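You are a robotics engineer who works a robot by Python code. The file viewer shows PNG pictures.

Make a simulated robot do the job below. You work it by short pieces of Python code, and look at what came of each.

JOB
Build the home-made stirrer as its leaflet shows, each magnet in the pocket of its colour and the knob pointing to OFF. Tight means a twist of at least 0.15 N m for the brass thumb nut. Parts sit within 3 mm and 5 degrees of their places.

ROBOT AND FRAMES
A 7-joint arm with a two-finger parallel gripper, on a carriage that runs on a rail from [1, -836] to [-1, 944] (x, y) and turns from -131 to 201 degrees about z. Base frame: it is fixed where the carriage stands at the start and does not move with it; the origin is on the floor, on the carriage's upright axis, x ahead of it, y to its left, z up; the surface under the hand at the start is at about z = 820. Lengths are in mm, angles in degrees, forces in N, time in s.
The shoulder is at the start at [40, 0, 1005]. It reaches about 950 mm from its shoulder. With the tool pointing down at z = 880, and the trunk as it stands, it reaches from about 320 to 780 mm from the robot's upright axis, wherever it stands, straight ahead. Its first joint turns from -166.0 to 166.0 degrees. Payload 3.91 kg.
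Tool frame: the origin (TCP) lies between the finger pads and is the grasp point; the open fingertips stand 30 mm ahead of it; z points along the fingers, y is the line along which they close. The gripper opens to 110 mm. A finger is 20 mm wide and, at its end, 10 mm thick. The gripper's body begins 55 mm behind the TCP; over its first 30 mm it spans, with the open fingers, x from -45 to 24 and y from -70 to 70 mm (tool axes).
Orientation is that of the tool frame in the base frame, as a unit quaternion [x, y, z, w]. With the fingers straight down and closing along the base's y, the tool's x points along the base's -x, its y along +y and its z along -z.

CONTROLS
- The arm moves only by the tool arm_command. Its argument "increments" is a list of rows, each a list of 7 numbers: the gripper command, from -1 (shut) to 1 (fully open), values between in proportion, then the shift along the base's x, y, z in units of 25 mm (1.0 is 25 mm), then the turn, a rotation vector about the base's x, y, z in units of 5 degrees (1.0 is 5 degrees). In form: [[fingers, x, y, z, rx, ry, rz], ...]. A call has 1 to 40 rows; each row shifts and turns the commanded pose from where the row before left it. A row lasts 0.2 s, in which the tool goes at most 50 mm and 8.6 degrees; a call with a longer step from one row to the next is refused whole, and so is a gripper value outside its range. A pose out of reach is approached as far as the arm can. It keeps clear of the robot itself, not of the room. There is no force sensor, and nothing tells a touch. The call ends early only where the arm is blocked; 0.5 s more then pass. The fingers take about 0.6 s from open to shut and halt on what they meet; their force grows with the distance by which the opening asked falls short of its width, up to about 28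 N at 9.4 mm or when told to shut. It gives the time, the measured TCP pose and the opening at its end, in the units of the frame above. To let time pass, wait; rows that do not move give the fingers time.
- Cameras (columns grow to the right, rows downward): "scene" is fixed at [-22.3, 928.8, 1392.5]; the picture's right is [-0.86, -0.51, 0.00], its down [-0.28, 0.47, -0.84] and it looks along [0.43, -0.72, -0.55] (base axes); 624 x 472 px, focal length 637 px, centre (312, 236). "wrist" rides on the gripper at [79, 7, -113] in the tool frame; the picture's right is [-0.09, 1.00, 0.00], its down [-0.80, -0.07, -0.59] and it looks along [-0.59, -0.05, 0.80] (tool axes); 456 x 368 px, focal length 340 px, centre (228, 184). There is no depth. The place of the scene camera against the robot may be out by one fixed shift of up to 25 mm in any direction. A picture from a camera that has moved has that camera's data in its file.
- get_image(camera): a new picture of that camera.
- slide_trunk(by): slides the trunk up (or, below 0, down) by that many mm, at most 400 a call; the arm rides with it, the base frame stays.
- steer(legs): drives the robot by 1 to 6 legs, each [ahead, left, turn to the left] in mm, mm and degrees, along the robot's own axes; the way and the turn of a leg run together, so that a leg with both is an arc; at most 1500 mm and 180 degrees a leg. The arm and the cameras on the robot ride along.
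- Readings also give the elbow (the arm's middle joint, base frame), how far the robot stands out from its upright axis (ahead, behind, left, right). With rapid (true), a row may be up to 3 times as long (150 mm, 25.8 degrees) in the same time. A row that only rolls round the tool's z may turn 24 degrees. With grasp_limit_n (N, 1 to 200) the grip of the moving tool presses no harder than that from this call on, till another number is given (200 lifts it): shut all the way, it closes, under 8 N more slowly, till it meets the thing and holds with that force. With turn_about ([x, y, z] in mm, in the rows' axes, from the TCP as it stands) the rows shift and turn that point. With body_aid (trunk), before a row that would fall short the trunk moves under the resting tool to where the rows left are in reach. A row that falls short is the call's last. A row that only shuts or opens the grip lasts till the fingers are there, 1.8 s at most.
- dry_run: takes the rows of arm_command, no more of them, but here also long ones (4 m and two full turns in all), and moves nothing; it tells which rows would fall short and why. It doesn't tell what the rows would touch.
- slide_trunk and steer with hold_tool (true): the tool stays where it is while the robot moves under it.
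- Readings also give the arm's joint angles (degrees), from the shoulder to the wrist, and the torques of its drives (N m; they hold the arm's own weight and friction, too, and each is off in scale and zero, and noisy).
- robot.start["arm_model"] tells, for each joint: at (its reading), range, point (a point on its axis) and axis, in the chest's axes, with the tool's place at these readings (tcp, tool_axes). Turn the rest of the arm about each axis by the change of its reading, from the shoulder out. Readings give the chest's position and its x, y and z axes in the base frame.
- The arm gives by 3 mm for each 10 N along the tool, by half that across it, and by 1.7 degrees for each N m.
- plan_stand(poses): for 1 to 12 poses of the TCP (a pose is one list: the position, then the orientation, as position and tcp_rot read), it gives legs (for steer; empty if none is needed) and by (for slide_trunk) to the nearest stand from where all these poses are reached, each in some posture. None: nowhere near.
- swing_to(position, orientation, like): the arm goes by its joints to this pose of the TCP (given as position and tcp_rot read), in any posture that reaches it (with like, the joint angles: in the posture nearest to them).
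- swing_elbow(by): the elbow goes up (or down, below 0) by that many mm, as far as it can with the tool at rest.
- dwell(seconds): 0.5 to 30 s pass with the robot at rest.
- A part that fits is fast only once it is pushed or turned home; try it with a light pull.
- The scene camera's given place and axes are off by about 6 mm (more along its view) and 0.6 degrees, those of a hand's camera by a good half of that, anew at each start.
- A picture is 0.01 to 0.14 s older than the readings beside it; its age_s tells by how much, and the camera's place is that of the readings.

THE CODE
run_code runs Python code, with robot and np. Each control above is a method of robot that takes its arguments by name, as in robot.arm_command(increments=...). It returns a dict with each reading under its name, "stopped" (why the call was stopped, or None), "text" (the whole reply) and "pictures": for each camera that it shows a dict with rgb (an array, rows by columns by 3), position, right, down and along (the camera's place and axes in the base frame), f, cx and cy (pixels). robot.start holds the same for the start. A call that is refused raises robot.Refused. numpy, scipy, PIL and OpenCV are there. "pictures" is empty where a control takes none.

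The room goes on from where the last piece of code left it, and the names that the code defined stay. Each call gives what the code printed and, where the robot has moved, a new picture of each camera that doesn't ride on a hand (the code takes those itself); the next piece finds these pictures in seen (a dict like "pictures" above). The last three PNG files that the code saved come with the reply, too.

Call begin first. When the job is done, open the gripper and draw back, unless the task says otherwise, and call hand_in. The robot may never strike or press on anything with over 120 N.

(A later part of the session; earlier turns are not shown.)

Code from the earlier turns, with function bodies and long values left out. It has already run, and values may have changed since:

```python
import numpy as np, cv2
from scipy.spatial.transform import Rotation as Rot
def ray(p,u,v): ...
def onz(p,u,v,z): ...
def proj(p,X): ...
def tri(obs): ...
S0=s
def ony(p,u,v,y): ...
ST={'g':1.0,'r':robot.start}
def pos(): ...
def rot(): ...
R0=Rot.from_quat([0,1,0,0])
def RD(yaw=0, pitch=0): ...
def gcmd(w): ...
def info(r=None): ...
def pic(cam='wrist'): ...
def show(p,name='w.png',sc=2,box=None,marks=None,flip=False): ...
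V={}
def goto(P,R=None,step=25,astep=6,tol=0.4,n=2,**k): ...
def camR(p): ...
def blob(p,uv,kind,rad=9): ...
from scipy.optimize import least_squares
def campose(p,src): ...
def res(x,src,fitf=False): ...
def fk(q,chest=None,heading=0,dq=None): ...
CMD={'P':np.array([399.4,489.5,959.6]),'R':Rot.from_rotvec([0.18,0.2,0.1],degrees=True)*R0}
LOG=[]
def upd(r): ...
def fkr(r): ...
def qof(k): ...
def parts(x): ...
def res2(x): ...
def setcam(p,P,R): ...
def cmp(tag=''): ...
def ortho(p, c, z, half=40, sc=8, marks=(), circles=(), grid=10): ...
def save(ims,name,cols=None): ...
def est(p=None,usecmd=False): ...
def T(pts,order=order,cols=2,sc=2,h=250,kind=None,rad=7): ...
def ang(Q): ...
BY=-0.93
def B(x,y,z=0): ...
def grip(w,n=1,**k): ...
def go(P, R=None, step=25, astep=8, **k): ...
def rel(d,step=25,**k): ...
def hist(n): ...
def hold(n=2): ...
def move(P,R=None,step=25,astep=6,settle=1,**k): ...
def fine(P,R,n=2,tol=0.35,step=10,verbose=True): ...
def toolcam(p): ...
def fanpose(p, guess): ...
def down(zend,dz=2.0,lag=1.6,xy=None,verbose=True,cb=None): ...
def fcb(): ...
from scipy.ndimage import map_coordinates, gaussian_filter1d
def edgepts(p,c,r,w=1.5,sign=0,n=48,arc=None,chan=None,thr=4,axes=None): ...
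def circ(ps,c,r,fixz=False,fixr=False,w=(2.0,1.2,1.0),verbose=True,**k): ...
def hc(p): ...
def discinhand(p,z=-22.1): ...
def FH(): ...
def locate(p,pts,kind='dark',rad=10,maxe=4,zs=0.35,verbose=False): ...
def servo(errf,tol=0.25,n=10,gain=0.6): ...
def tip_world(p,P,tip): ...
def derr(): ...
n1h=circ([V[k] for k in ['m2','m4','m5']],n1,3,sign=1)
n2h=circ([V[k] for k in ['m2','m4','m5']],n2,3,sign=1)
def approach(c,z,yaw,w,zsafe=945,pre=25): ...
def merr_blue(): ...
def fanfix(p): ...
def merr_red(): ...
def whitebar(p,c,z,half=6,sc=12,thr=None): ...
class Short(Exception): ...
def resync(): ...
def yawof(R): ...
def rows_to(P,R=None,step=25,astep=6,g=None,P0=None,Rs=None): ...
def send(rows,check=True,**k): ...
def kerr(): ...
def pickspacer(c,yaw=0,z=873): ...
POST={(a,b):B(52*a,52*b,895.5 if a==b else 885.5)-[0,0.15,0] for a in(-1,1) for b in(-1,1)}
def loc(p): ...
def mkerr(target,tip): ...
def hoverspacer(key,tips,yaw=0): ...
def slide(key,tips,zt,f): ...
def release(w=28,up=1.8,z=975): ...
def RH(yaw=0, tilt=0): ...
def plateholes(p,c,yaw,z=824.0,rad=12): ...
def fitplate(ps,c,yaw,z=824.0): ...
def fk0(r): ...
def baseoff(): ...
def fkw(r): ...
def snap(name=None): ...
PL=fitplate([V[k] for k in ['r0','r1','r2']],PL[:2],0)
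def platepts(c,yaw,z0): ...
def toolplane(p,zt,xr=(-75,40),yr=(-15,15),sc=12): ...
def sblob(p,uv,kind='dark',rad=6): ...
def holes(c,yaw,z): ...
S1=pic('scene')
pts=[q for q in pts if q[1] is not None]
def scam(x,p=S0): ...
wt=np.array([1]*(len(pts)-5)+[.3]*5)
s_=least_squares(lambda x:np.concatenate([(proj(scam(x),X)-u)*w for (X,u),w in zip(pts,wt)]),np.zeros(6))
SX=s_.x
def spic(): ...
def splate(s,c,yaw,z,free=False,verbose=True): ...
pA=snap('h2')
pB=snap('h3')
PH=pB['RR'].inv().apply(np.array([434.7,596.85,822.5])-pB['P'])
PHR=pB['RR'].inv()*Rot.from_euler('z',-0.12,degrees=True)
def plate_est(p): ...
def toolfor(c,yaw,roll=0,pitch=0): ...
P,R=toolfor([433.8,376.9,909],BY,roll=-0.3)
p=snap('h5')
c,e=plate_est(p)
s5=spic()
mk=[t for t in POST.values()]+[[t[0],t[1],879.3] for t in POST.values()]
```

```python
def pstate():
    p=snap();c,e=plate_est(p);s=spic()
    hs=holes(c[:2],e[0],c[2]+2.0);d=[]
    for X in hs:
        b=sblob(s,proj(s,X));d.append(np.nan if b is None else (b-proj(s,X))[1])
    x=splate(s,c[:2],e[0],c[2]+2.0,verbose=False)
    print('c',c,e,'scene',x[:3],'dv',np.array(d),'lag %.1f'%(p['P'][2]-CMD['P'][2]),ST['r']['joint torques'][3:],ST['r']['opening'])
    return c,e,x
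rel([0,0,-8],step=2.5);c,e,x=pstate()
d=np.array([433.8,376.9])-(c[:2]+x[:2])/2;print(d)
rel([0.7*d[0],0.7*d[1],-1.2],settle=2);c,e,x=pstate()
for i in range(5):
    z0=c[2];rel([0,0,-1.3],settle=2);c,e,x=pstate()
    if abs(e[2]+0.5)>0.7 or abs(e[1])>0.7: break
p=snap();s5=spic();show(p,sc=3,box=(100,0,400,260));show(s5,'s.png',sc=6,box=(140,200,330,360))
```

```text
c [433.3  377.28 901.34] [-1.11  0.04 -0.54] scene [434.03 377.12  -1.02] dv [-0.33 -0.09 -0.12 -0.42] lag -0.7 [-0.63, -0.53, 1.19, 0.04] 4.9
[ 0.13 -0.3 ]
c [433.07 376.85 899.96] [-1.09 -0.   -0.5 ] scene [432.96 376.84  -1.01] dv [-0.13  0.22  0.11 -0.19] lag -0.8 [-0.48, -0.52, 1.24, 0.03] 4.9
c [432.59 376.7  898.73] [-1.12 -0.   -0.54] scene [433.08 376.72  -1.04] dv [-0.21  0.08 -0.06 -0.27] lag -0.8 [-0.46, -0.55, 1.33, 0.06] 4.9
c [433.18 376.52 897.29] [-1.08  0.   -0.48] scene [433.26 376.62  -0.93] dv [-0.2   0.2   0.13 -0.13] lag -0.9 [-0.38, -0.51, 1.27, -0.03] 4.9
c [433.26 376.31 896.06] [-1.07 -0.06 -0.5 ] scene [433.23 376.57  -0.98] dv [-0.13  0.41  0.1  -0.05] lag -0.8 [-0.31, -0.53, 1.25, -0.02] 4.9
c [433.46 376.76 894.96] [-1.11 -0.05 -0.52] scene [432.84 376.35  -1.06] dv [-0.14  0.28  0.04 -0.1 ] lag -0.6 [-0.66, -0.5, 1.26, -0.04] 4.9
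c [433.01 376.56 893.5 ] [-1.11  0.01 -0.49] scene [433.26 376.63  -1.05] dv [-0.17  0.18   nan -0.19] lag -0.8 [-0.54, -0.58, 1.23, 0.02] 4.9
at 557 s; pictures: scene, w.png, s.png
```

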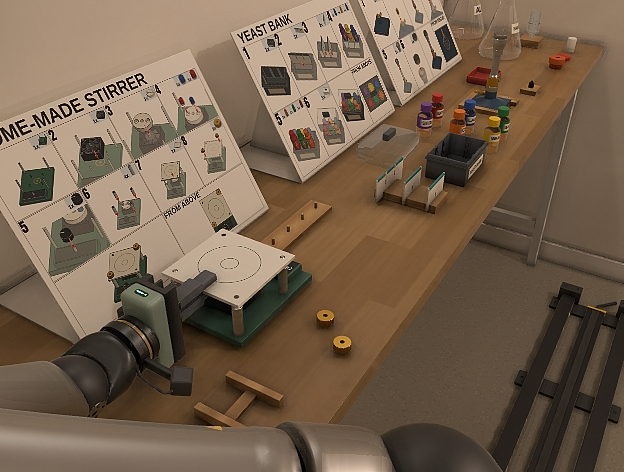

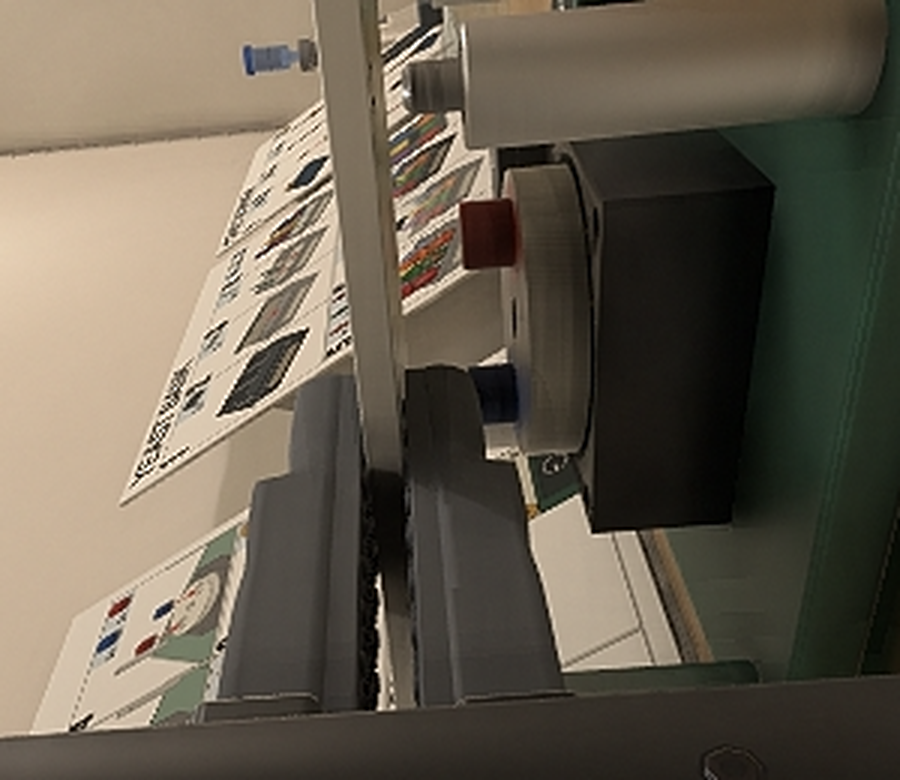

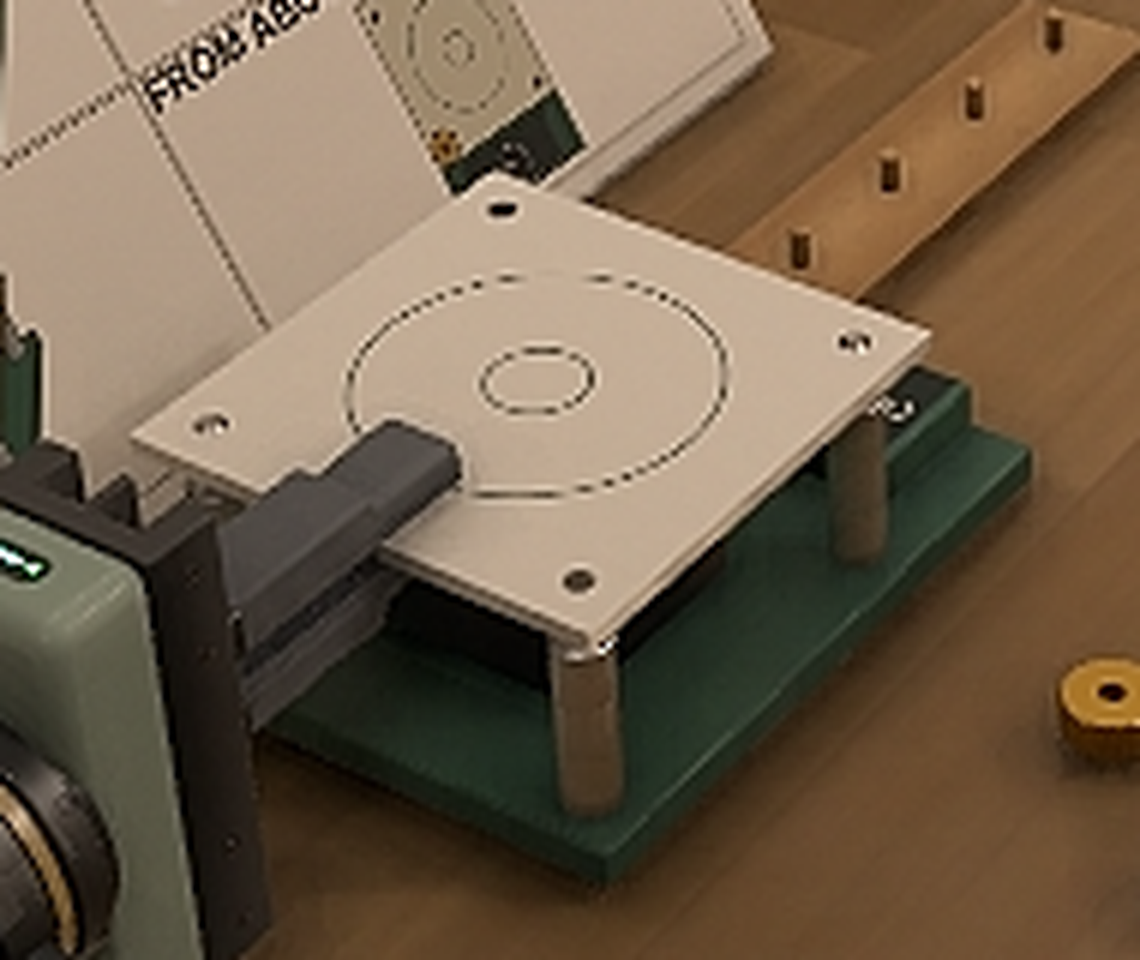

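```python
rel([0.35,0.15,-1.5],settle=2);c,e,x=pstate()
for i in range(9):
    if c[2]<882.3: break
    z0=c[2];rel([0,0,-min(1.5,c[2]-881.6)],settle=2);c,e,x=pstate()
    if abs(e[2]+0.5)>0.6 or abs(e[1])>0.6 or est()[0][2]-CMD['P'][2]>0.5: break
p=snap();s5=spic();show(p,sc=3,box=(100,0,400,260));show(s5,'s.png',sc=6,box=(140,200,330,360))
```

```text
c [434.44 377.11 892.22] [-1.11 -0.02 -0.48] scene [434.68 377.4   -0.96] dv [-0.15  0.16  0.18 -0.09] lag -0.5 [-0.16, -0.61, 1.2, -0.02] 4.9
c [434.23 377.11 890.91] [-1.06  0.04 -0.49] scene [434.48 377.    -1.  ] dv [-0.37  0.26   nan -0.26] lag -0.3 [-0.2, -0.55, 1.27, 0.03] 4.9
c [433.8  376.96 889.21] [-1.14 -0.03 -0.54] scene [434.58 377.76  -0.75] dv [-0.62  0.24  0.7  -0.01] lag -0.6 [-0.38, -0.56, 1.26, 0.07] 4.9
c [433.93 376.9  888.1 ] [-1.13 -0.03 -0.55] scene [434.38 378.03  -0.73] dv [-0.43  0.52  0.91  0.09] lag -0.2 [-0.07, -0.5, 1.27, 0.0] 4.9
c [433.43 377.21 886.31] [-1.12 -0.   -0.48] scene [435.49 376.14  -0.99] dv [-1.25 -0.45 -1.4  -0.39] lag -0.4 [-0.47, -0.54, 1.29, 0.01] 4.9
c [433.78 376.66 884.95] [-1.13  0.04 -0.51] scene [435.69 376.07  -0.69] dv [-1.31 -0.68 -0.35 -0.3 ] lag -0.3 [-0.7, -0.54, 1.29, 0.05] 4.9
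c [433.63 376.72 882.8 ] [-1.1   0.04 -0.51] scene [431.66 375.56  -3.31] dv [  nan  0.31 -1.23   nan] lag -1.0 [-0.22, -0.44, 1.22, 0.03] 4.9
c [433.9  376.79 883.16] [-1.13 -0.05 -0.67] scene [434.22 376.35  -0.81] dv [  nan  0.59 -1.02  0.01] lag 0.4 [0.04, -0.25, 0.46, 0.06] 4.9
c [433.61 376.7  883.43] [-1.13 -0.03 -0.81] scene [434.29 378.22  -0.41] dv [  nan  0.71   nan -0.03] lag 2.0 [0.28, -0.1, -0.07, 0.07] 4.9
at 563 s; pictures: scene, w.png, s.png
```

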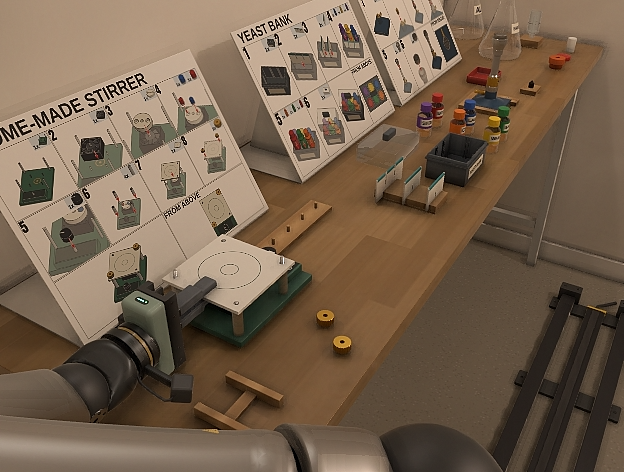

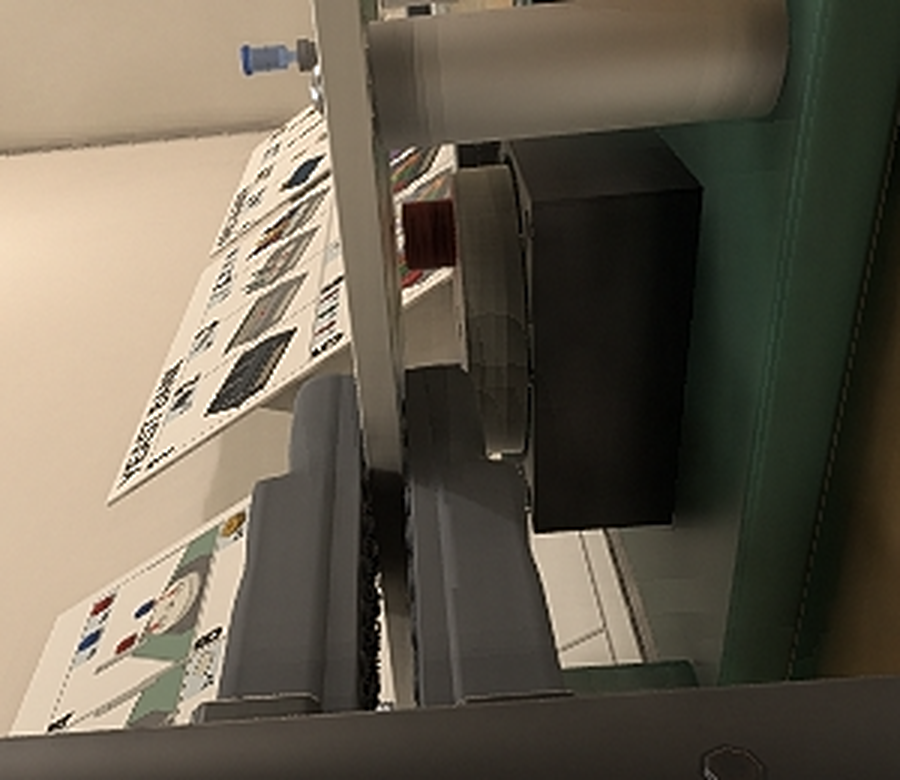

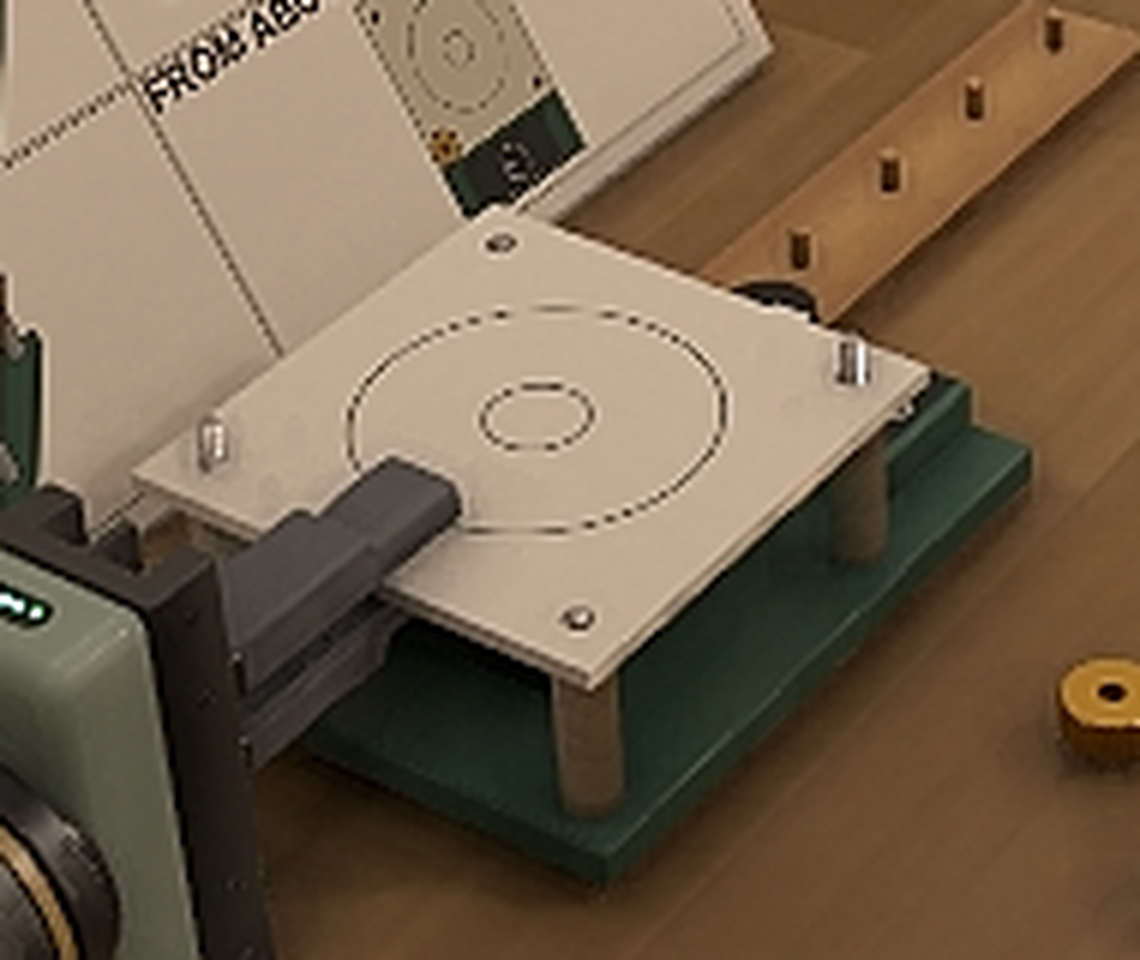

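```python
rel([0,0,2.2],step=1.2,settle=2);cmp()
grip(16);send(hold(2));cmp()
rel([0.8,45,0],step=4);rel([0,30,0],step=10);cmp()
rel([0,60,120],step=20);cmp()
move([430,600,1030],RD(0),astep=6);cmp();print(ST['r']['elbow'])
grip(110)
move([420,378,985],RD(0));p=snap('pl0');cmp()
move([433,400,985],RD(-90),astep=8);p=snap('pl1');cmp()
save([cv2.resize(V[k]['rgb'][:250],None,fx=2,fy=2,interpolation=cv2.INTER_CUBIC) for k in ['pl0','pl1']],'a.png',2)
c1=circ([V['pl0'],V['pl1']],[433.8,376.9,884.6],40,w=(1.5,1,1),sign=1)
```

```text
t 563.8 cmd [437.7  442.77 883.13] est-cmd [-2.09  1.2   0.07] rot [-0.27  0.03 -0.13] open 4.9 q [-45.1, 69.2, -53.8, 123.3, -60.8, 45.1, 68.8] 
 t 564.9 cmd [437.7  442.77 883.13] est-cmd [-2.1   1.22  0.09] rot [-0.27  0.03 -0.13] open 15.8 q [-45.1, 69.2, -53.8, 123.3, -60.8, 45.1, 68.8] 
 t 568.9 cmd [438.5  517.77 883.13] est-cmd [-1.42  1.32 -1.03] rot [-0.3   0.03 -0.11] open 15.8 q [-51.6, 65.2, -49.0, 122.0, -53.0, 54.6, 63.7] 
 t 570.7 cmd [ 438.5   577.77 1003.13] est-cmd [-2.11  1.81 -0.42] rot [ 0.1   0.03 -0.02] open 15.8 q [-63.0, 47.5, -56.3, 122.9, -53.8, 67.6, 50.2] 
 t 574.9 cmd [ 430.  600. 1030.] est-cmd [-1.11  1.54 -0.16] rot [-0.31 -0.08  0.15] open 15.8 q [-38.8, 5.4, -49.5, 116.3, 4.4, 60.1, -12.6] 
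[105.0, 674.2, 1381.1]
 t 578.4 cmd [420. 378. 985.] est-cmd [-1.89  1.49 -0.75] rot [-0.24  0.02  0.28] open 109.7 q [-4.1, 24.1, -50.6, 106.5, 21.3, 59.3, -55.1] 
 t 581.4 cmd [433. 400. 985.] est-cmd [-1.32  1.02 -1.59] rot [ 0.01  0.09 -0.09] open 109.7 q [-20.0, 36.0, -72.6, 106.7, 37.7, 66.4, 24.4] 
circle [434.07 376.82 884.2   41.44] n [48, 48] mad 0.12
at 581 s; pictures: scene, a.png
```

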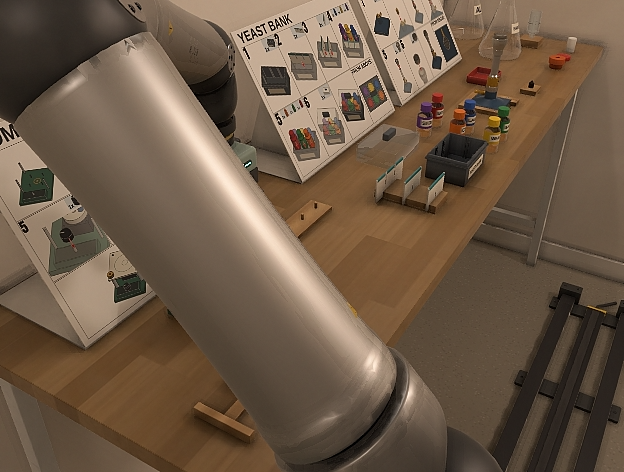

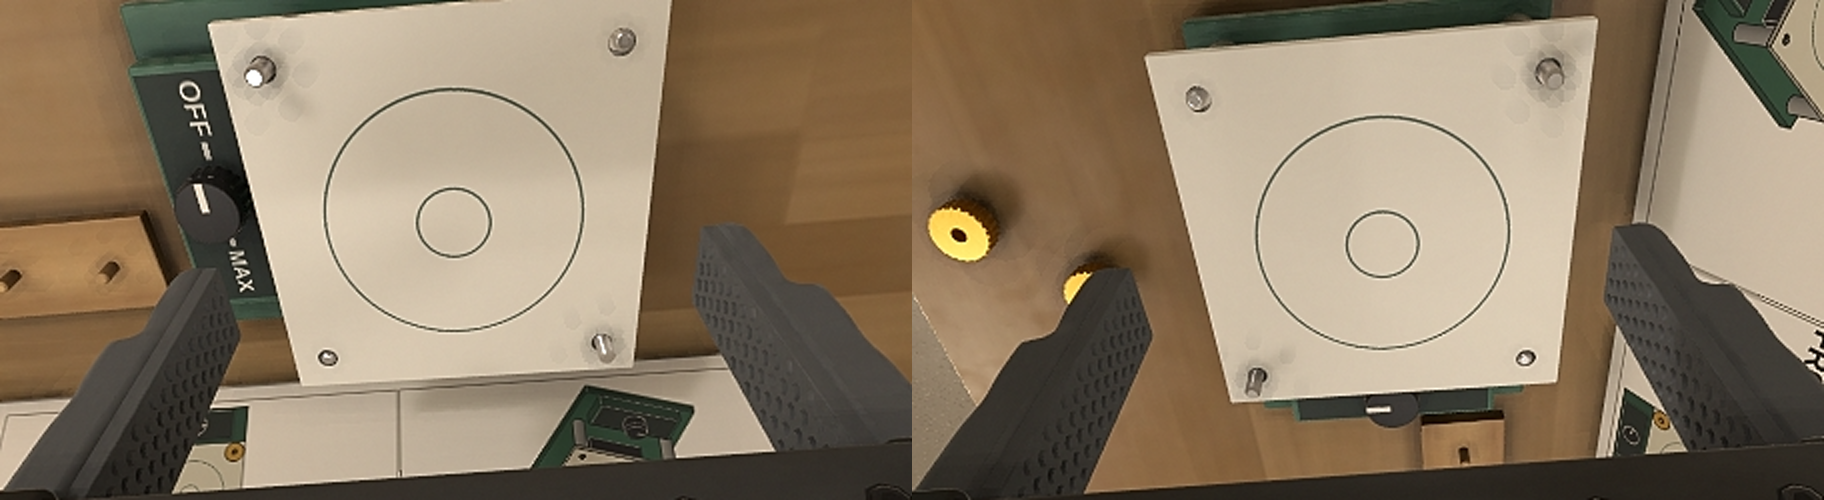

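```python
move([420,500,1050],RD(0),astep=8);move([420,720,1050],RD(0))
r=upd(robot.steer(legs=[[0,-610,0]]));print(r['text']);I0=len(LOG)-1;CAMS=[];resync()
for nm,(x_,y_,z_,yaw,pit) in dict(t0=(400,340,975,0,0),t1=(470,420,975,0,0),t2=(433,400,985,-90,0),t3=(433,350,985,90,0),t4=(270,365,950,0,0),t5=(280,345,950,90,0)).items():
    if nm=='t0': move([400,250,1030],RD(0))
    r=move([x_,y_,z_],RD(yaw,pit),astep=8);snap(nm)
cmp();print(baseoff(),ST['r']['elbow'])
order=['t0','t1','t2','t3','t4','t5']
for k in order: setcam(V[k],*est(V[k]))
save([cv2.resize(V[k]['rgb'][:250],None,fx=2,fy=2,interpolation=cv2.INTER_CUBIC) for k in order],'a.png',2)
ps=[V[k] for k in order[:4]]
cs=circ(ps,[433.9,376.9,884.4],11.6,w=(1.2,0.8,0.8),sign=-1)
n1=circ([V['t4'],V['t5']],n1h[:3],3.15,sign=1);n2=circ([V['t4'],V['t5']],n2h[:3],3.15,sign=1)
```

```text
time: 590.0
position: [418.4, 107.4, 1047.9]
tcp_rot: [-0.001, 1.0, -0.001, 0.001]
opening: 109.7
joint angles: [-55.7, 1.7, -47.2, 115.7, 1.3, 63.0, 8.2]
joint torques: [-0.02, -7.3, -0.4, -7.44, -0.25, 0.09, 0.08]
elbow: [82.0, 57.9, 1384.9]
trunk travel left (down, up): [-449.0, 141.0]
robot x, y, heading: [1.0, 39.3, 0.2]
stands out: [465.0, 209.0, 1113.0, 1089.0]
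chest position: [-0.7, 42.6, 1004.0]
chest axes: [[1.0, 0.0083, 0.0001], [-0.0083, 1.0, -0.0001], [-0.0001, 0.0001, 1.0]]
 t 609.1 cmd [280. 345. 950.] est-cmd [-0.11 -1.27  0.98] rot [0.08 0.06 0.24] open 109.7 q [-64.5, 9.1, -14.6, 124.1, 3.3, 47.1, -41.9] 
[   0.45   41.9  1003.77] [89.3, 126.2, 1370.6]
circle [434.16 377.06 885.18  11.67] n [48, 48, 48, 48] mad 0.18
circle [302.96 338.87 832.22   3.18] n [48, 48] mad 0.22
circle [257.38 373.35 832.29   3.2 ] n [48, 48] mad 0.19
at 609 s; pictures: scene, a.png
```

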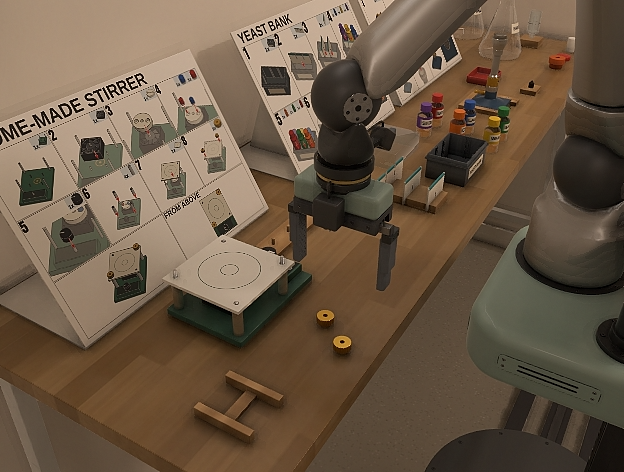

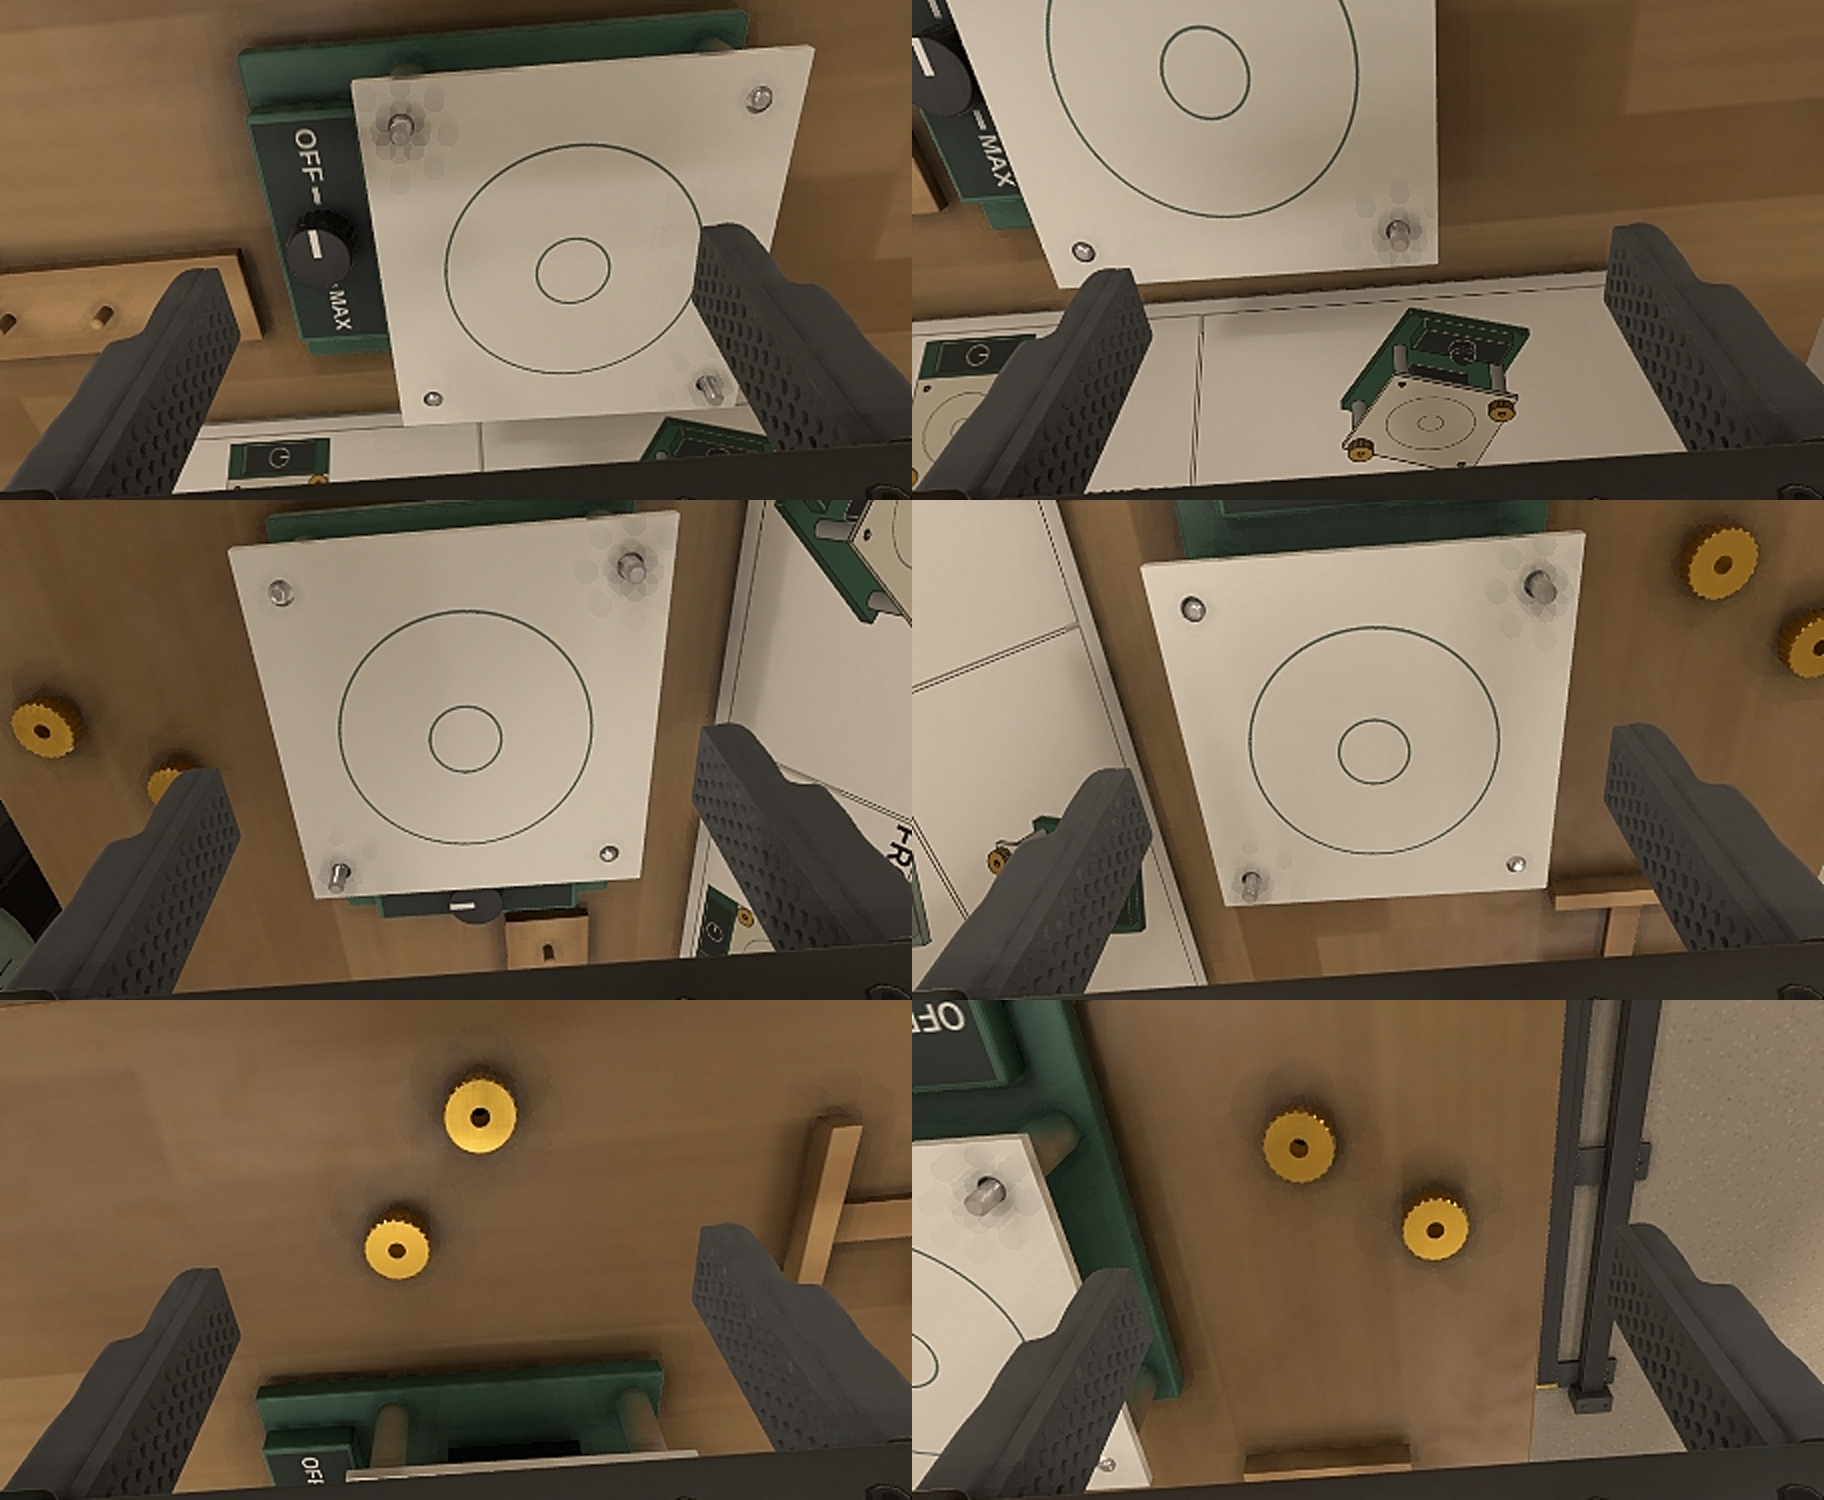

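```python
PCc=np.array([433.9,376.9,884.6])
def ridgepts(p,c,r,w=2.0,n=90):
    im=p['rgb'].astype(float).mean(2);out=[];t=np.linspace(-w,w,41)
    for a in np.linspace(0,2*np.pi,n,endpoint=False):
        e=np.array([np.cos(a),np.sin(a),0]);uv=proj(p,np.array(c)+np.outer(r+t,e))
        if uv.min()<1 or uv[:,0].max()>455 or uv[:,1].max()>235: continue
        s=map_coordinates(im,[uv[:,1]-.5,uv[:,0]-.5],order=1);i=int(np.argmin(s))
        if i<6 or i>34 or min(s[0],s[-1])<90 or abs(s[0]-s[-1])>25 or min(s[0],s[-1])-s[i]<20: continue
        d=np.clip((min(s[0],s[-1])+s[i])/2+3-s,0,None);out.append(proj(p,np.array(c)+(r+(d*t).sum()/d.sum())*e))
    return np.array(out).reshape(-1,2)
RB,RS=41.2,11.9
def plateloc(p,verbose=False,freer=False):
    d=np.zeros(3)
    for w in (3,2):
        E=[(ridgepts(p,PCc-d,RB,w),RB),(ridgepts(p,PCc-d,RS,w,n=40),RS)]
        if len(E[0][0])+len(E[1][0])<12: return None
        def f(x):
            c=PCc-x[:3];o=[]
            for j,(e,r) in enumerate(E): o+=[(np.linalg.norm(onz(p,u,v,c[2])[:2]-c[:2])-r-(x[3+j] if freer else 0))/0.1 for u,v in e]
            return np.r_[o,x[2]/(0.001 if freer else 0.12),x[3:]*.001]
        s_=least_squares(f,np.r_[d,0,0],loss='soft_l1');d=s_.x[:3]
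    if verbose: print('shift',s_.x,[len(e) for e,r in E],'mad %.2f'%(0.1*np.median(np.abs(s_.fun))))
    return p['P']+d
for k in ['pl0','pl1']+order[:4]: plateloc(V[k],True,True)
```

```text
shift [-0.23  0.22 -0.    0.    0.32] [0, 40] mad 0.05
shift [-0.07 -0.02 -0.    1.27  0.25] [1, 40] mad 0.04
shift [-0.81 -0.3  -0.    0.    0.31] [0, 40] mad 0.03
shift [-0.12 -0.02 -0.    0.    0.26] [0, 40] mad 0.02
shift [-0.06  0.12 -0.    0.    0.28] [0, 40] mad 0.06
shift [-0.67 -0.26 -0.    0.    0.28] [0, 40] mad 0.07
at 609 s; pictures: none, as the robot has not moved
```

```python
print([(r,len(ridgepts(V['t2'],PCc,r,2))) for r in np.arange(36,50,1.0)])
RB=float(max(np.arange(36,50,0.5),key=lambda r:len(ridgepts(V['t2'],PCc,r,1.2))));RS=12.18;print(RB)
for k in ['pl0','pl1']+order[:4]: plateloc(V[k],True,True)
```

```text
[(np.float64(36.0), 0), (np.float64(37.0), 0), (np.float64(38.0), 0), (np.float64(39.0), 0), (np.float64(40.0), 0), (np.float64(41.0), 0), (np.float64(42.0), 90), (np.float64(43.0), 90), (np.float64(44.0), 89), (np.float64(45.0), 0), (np.float64(46.0), 0), (np.float64(47.0), 0), (np.float64(48.0), 0), (np.float64(49.0), 0)]
43.0
shift [-0.24  0.2  -0.   -0.02  0.04] [90, 40] mad 0.04
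shift [-0.09 -0.03 -0.   -0.22 -0.03] [90, 40] mad 0.04
shift [-0.81 -0.31 -0.   -0.1   0.03] [81, 40] mad 0.04
shift [-0.12 -0.03 -0.   -0.2  -0.02] [57, 40] mad 0.03
shift [-0.05  0.13 -0.   -0.13  0.  ] [90, 40] mad 0.05
shift [-0.66 -0.27 -0.   -0.08  0.  ] [90, 40] mad 0.06
at 609 s; pictures: none, as the robot has not moved
```

```python
RB,RS=42.87,12.18
W={}
for k in ['pl0','pl1']+order[:4]:
    q=dict(V[k]);setcam(q,plateloc(q,True),q['RR']);W[k]=q
TP={(-1,-1):np.array([381.05,325.75,895.2]),(1,1):np.array([486.75,428.05,895.2])}
ims=[]
for key,ks_ in [((-1,-1),['pl0','t0','t2','t3']),((1,1),['pl1','t1','t2','t3'])]:
    t=TP[key];ims+=[ortho(W[k],t,t[2],8,25,circles=[(t[0],t[1],3)],grid=2) for k in ks_]
save(ims,'a.png',4)
```

```text
shift [-0.    0.18 -0.53  0.    0.  ] [90, 40] mad 0.04
shift [-0.08  0.19  0.44  0.    0.  ] [90, 40] mad 0.04
shift [-0.73 -0.29 -0.15  0.    0.  ] [81, 40] mad 0.05
shift [-0.18  0.04  0.28  0.    0.  ] [57, 40] mad 0.03
shift [-0.04  0.12 -0.01  0.    0.  ] [90, 40] mad 0.05
shift [-0.66 -0.17 -0.2   0.    0.  ] [90, 40] mad 0.06
at 609 s; pictures: a.png
```

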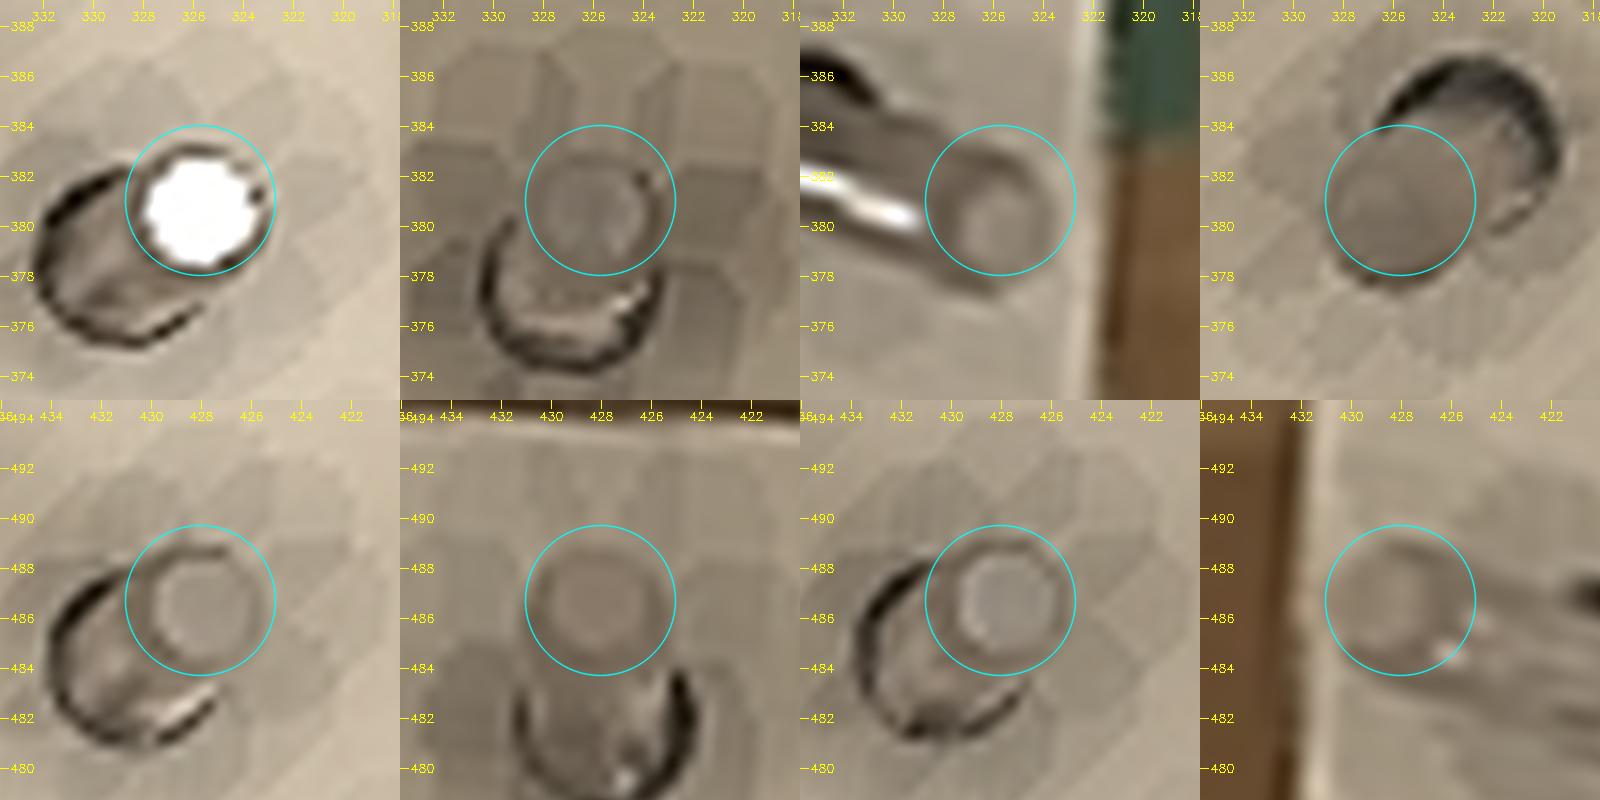

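```python
TP={(-1,-1):np.array([380.48,325.85,895.4]),(1,1):np.array([486.6,428.1,895.4])}
def nutinhand(p,zt,verbose=False,c0=(0,0)):
    q=hc(p);h=circ([q],[c0[0],c0[1],zt],3.15,fixz=True,sign=1,w=(2,1,0.8),verbose=False)
    if verbose: print('hole',h)
    return h
def picknut(c,yaw=90):
    p=approach(c,853,yaw,38)
    def e():
        p=snap();zt=833.6-p['P'][2];h=nutinhand(p,zt);return np.r_[-(p['RR']*R0.inv()).apply([h[0],h[1],0])[:2],zt]
    servo(e,tol=0.25,n=6,gain=0.6)
    p=snap();zg=p['P'][2];zt=833.6-zg;h0=nutinhand(p,zt,True);q0=hc(p)
    grip(None,grasp_limit_n=20);send(hold(2));cmp()
    rel([0,0,12],step=4);go([c[0],c[1],950]);p=snap('ng');q=hc(p);h=nutinhand(p,zt,True)
    o=circ([q],[h[0],h[1],zt],11.76,fixr=True,sign=-1,w=(1.2,1))
    save([ortho(q0,[0,0],zt,18,15,circles=[(h0[0],h0[1],h0[3])],grid=5),ortho(q,[0,0],zt,18,15,circles=[(h[0],h[1],h[3]),(h[0],h[1],12)],grid=5),ortho(q,[0,0],819.8-zg,18,15,circles=[(h[0],h[1],12)],grid=5)],'b.png')
    return np.array([h[0],h[1],819.8-zg]),zt
tipn,zt=picknut([302.9,338.5])
```

```text
at [303.24 338.83 853.22] err [0.34 0.33 0.22] [-0.01  0.21  0.09] open 37.7
 err [  0.72   0.62 -19.6 ]
 err [  0.68   0.52 -19.63]
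 err [ -0.23   0.2  -19.19]
 err [ -0.12   0.3  -19.17]
 err [ -0.14   0.3  -19.14]
 err [ -0.17   0.32 -19.13]
hole [  0.53   0.13 -19.57   3.23]
 t 620.4 cmd [303.15 339.21 852.06] est-cmd [-0.44 -1.06  0.73] rot [-0.08 -0.21  0.08] open 22.2 q [-61.7, 21.9, -15.4, 127.0, 10.1, 32.0, -50.7] 
hole [  0.6    0.05 -19.57   3.24]
circle [  1.07   0.   -20.26  11.76] n [46] mad 0.11
at 623 s; pictures: scene, b.png
```

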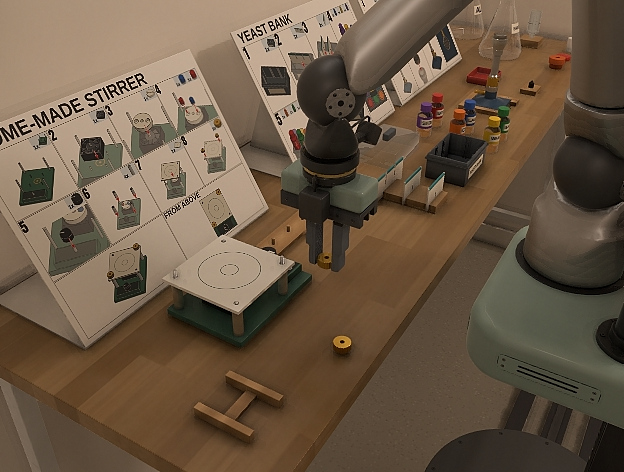

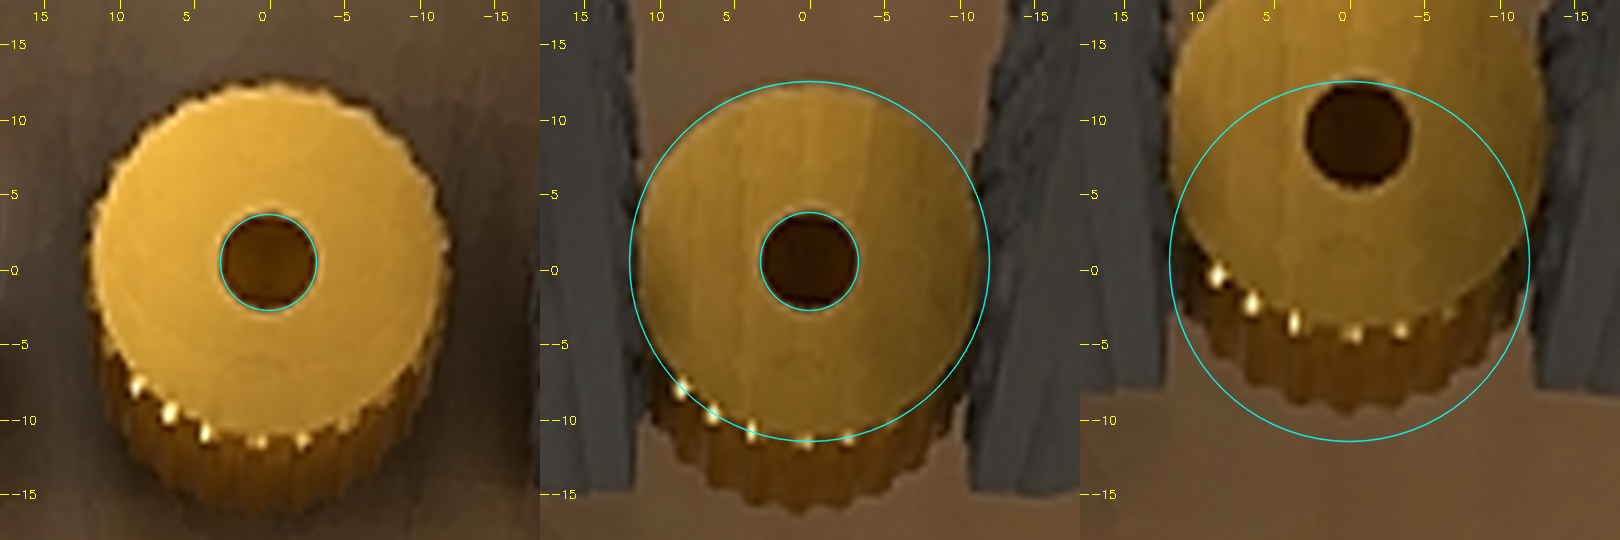

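```python
def nerr_f(key,tip):
    def f():
        p=snap();P=plateloc(p);P=p['P'] if P is None else P
        return np.r_[tip_world(p,P,tip)-TP[key],P-p['P']]
    return f
def hovernut(key,tip,yaw):
    R=RD(yaw);t=TP[key];P=t-(R*R0.inv()).apply(tip)
    go([P[0],P[1],955],R);go([P[0],P[1],P[2]+3],R,step=7);fine([P[0],P[1],P[2]+2.5],R,n=1)
    f=nerr_f(key,tip);servo(f,tol=0.25,n=8,gain=0.55);return f
f=hovernut((-1,-1),tipn,140);cmp();print(ST['r']['text'])
p=snap();plateloc(p,True);show(p,sc=3,box=(0,0,456,260),marks=[TP[(-1,-1)]]);show(pic('scene'),'s.png',sc=6,box=(190,160,350,320))
```

```text
at [380.29 325.93 931.42] err [-0.68  0.43  0.15] [-0.06  0.06  0.07] open 22.2
 err [-0.82  0.27  3.41 -0.26 -0.06  0.45]
 err [-0.    0.07  3.29 -0.39  0.47  0.67]
 t 627.3 cmd [381.91 326.96 930.64] est-cmd [-0.45 -1.81  0.62] rot [-0.08  0.18 -0.08] open 22.2 q [-49.9, 18.4, -12.5, 114.8, 5.4, 47.5, -105.1] 
time: 627.3
position: [381.4, 325.4, 931.7]
tcp_rot: [0.94, -0.342, 0.0, 0.001]
opening: 22.2
joint angles: [-49.9, 18.4, -12.5, 114.8, 5.4, 47.5, -105.1]
joint torques: [0.1, -15.51, -0.53, -6.46, -0.26, -0.07, 0.08]
elbow: [143.7, 156.8, 1353.0]
joints allow a turn about the tool's z of: [330.0, -80.0]
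trunk travel left (down, up): [-449.0, 141.0]
robot x, y, heading: [1.0, 38.9, 0.2]
stands out: [463.0, 209.0, 1113.0, 1088.0]
chest position: [-0.1, 41.9, 1002.6]
chest axes: [[1.0, 0.0083, 0.0], [-0.0083, 1.0, 0.0], [0.0, 0.0, 1.0]]
shift [-0.39  0.47  0.66  0.    0.  ] [75, 40] mad 0.02
at 627 s; pictures: scene, w.png, s.png
```

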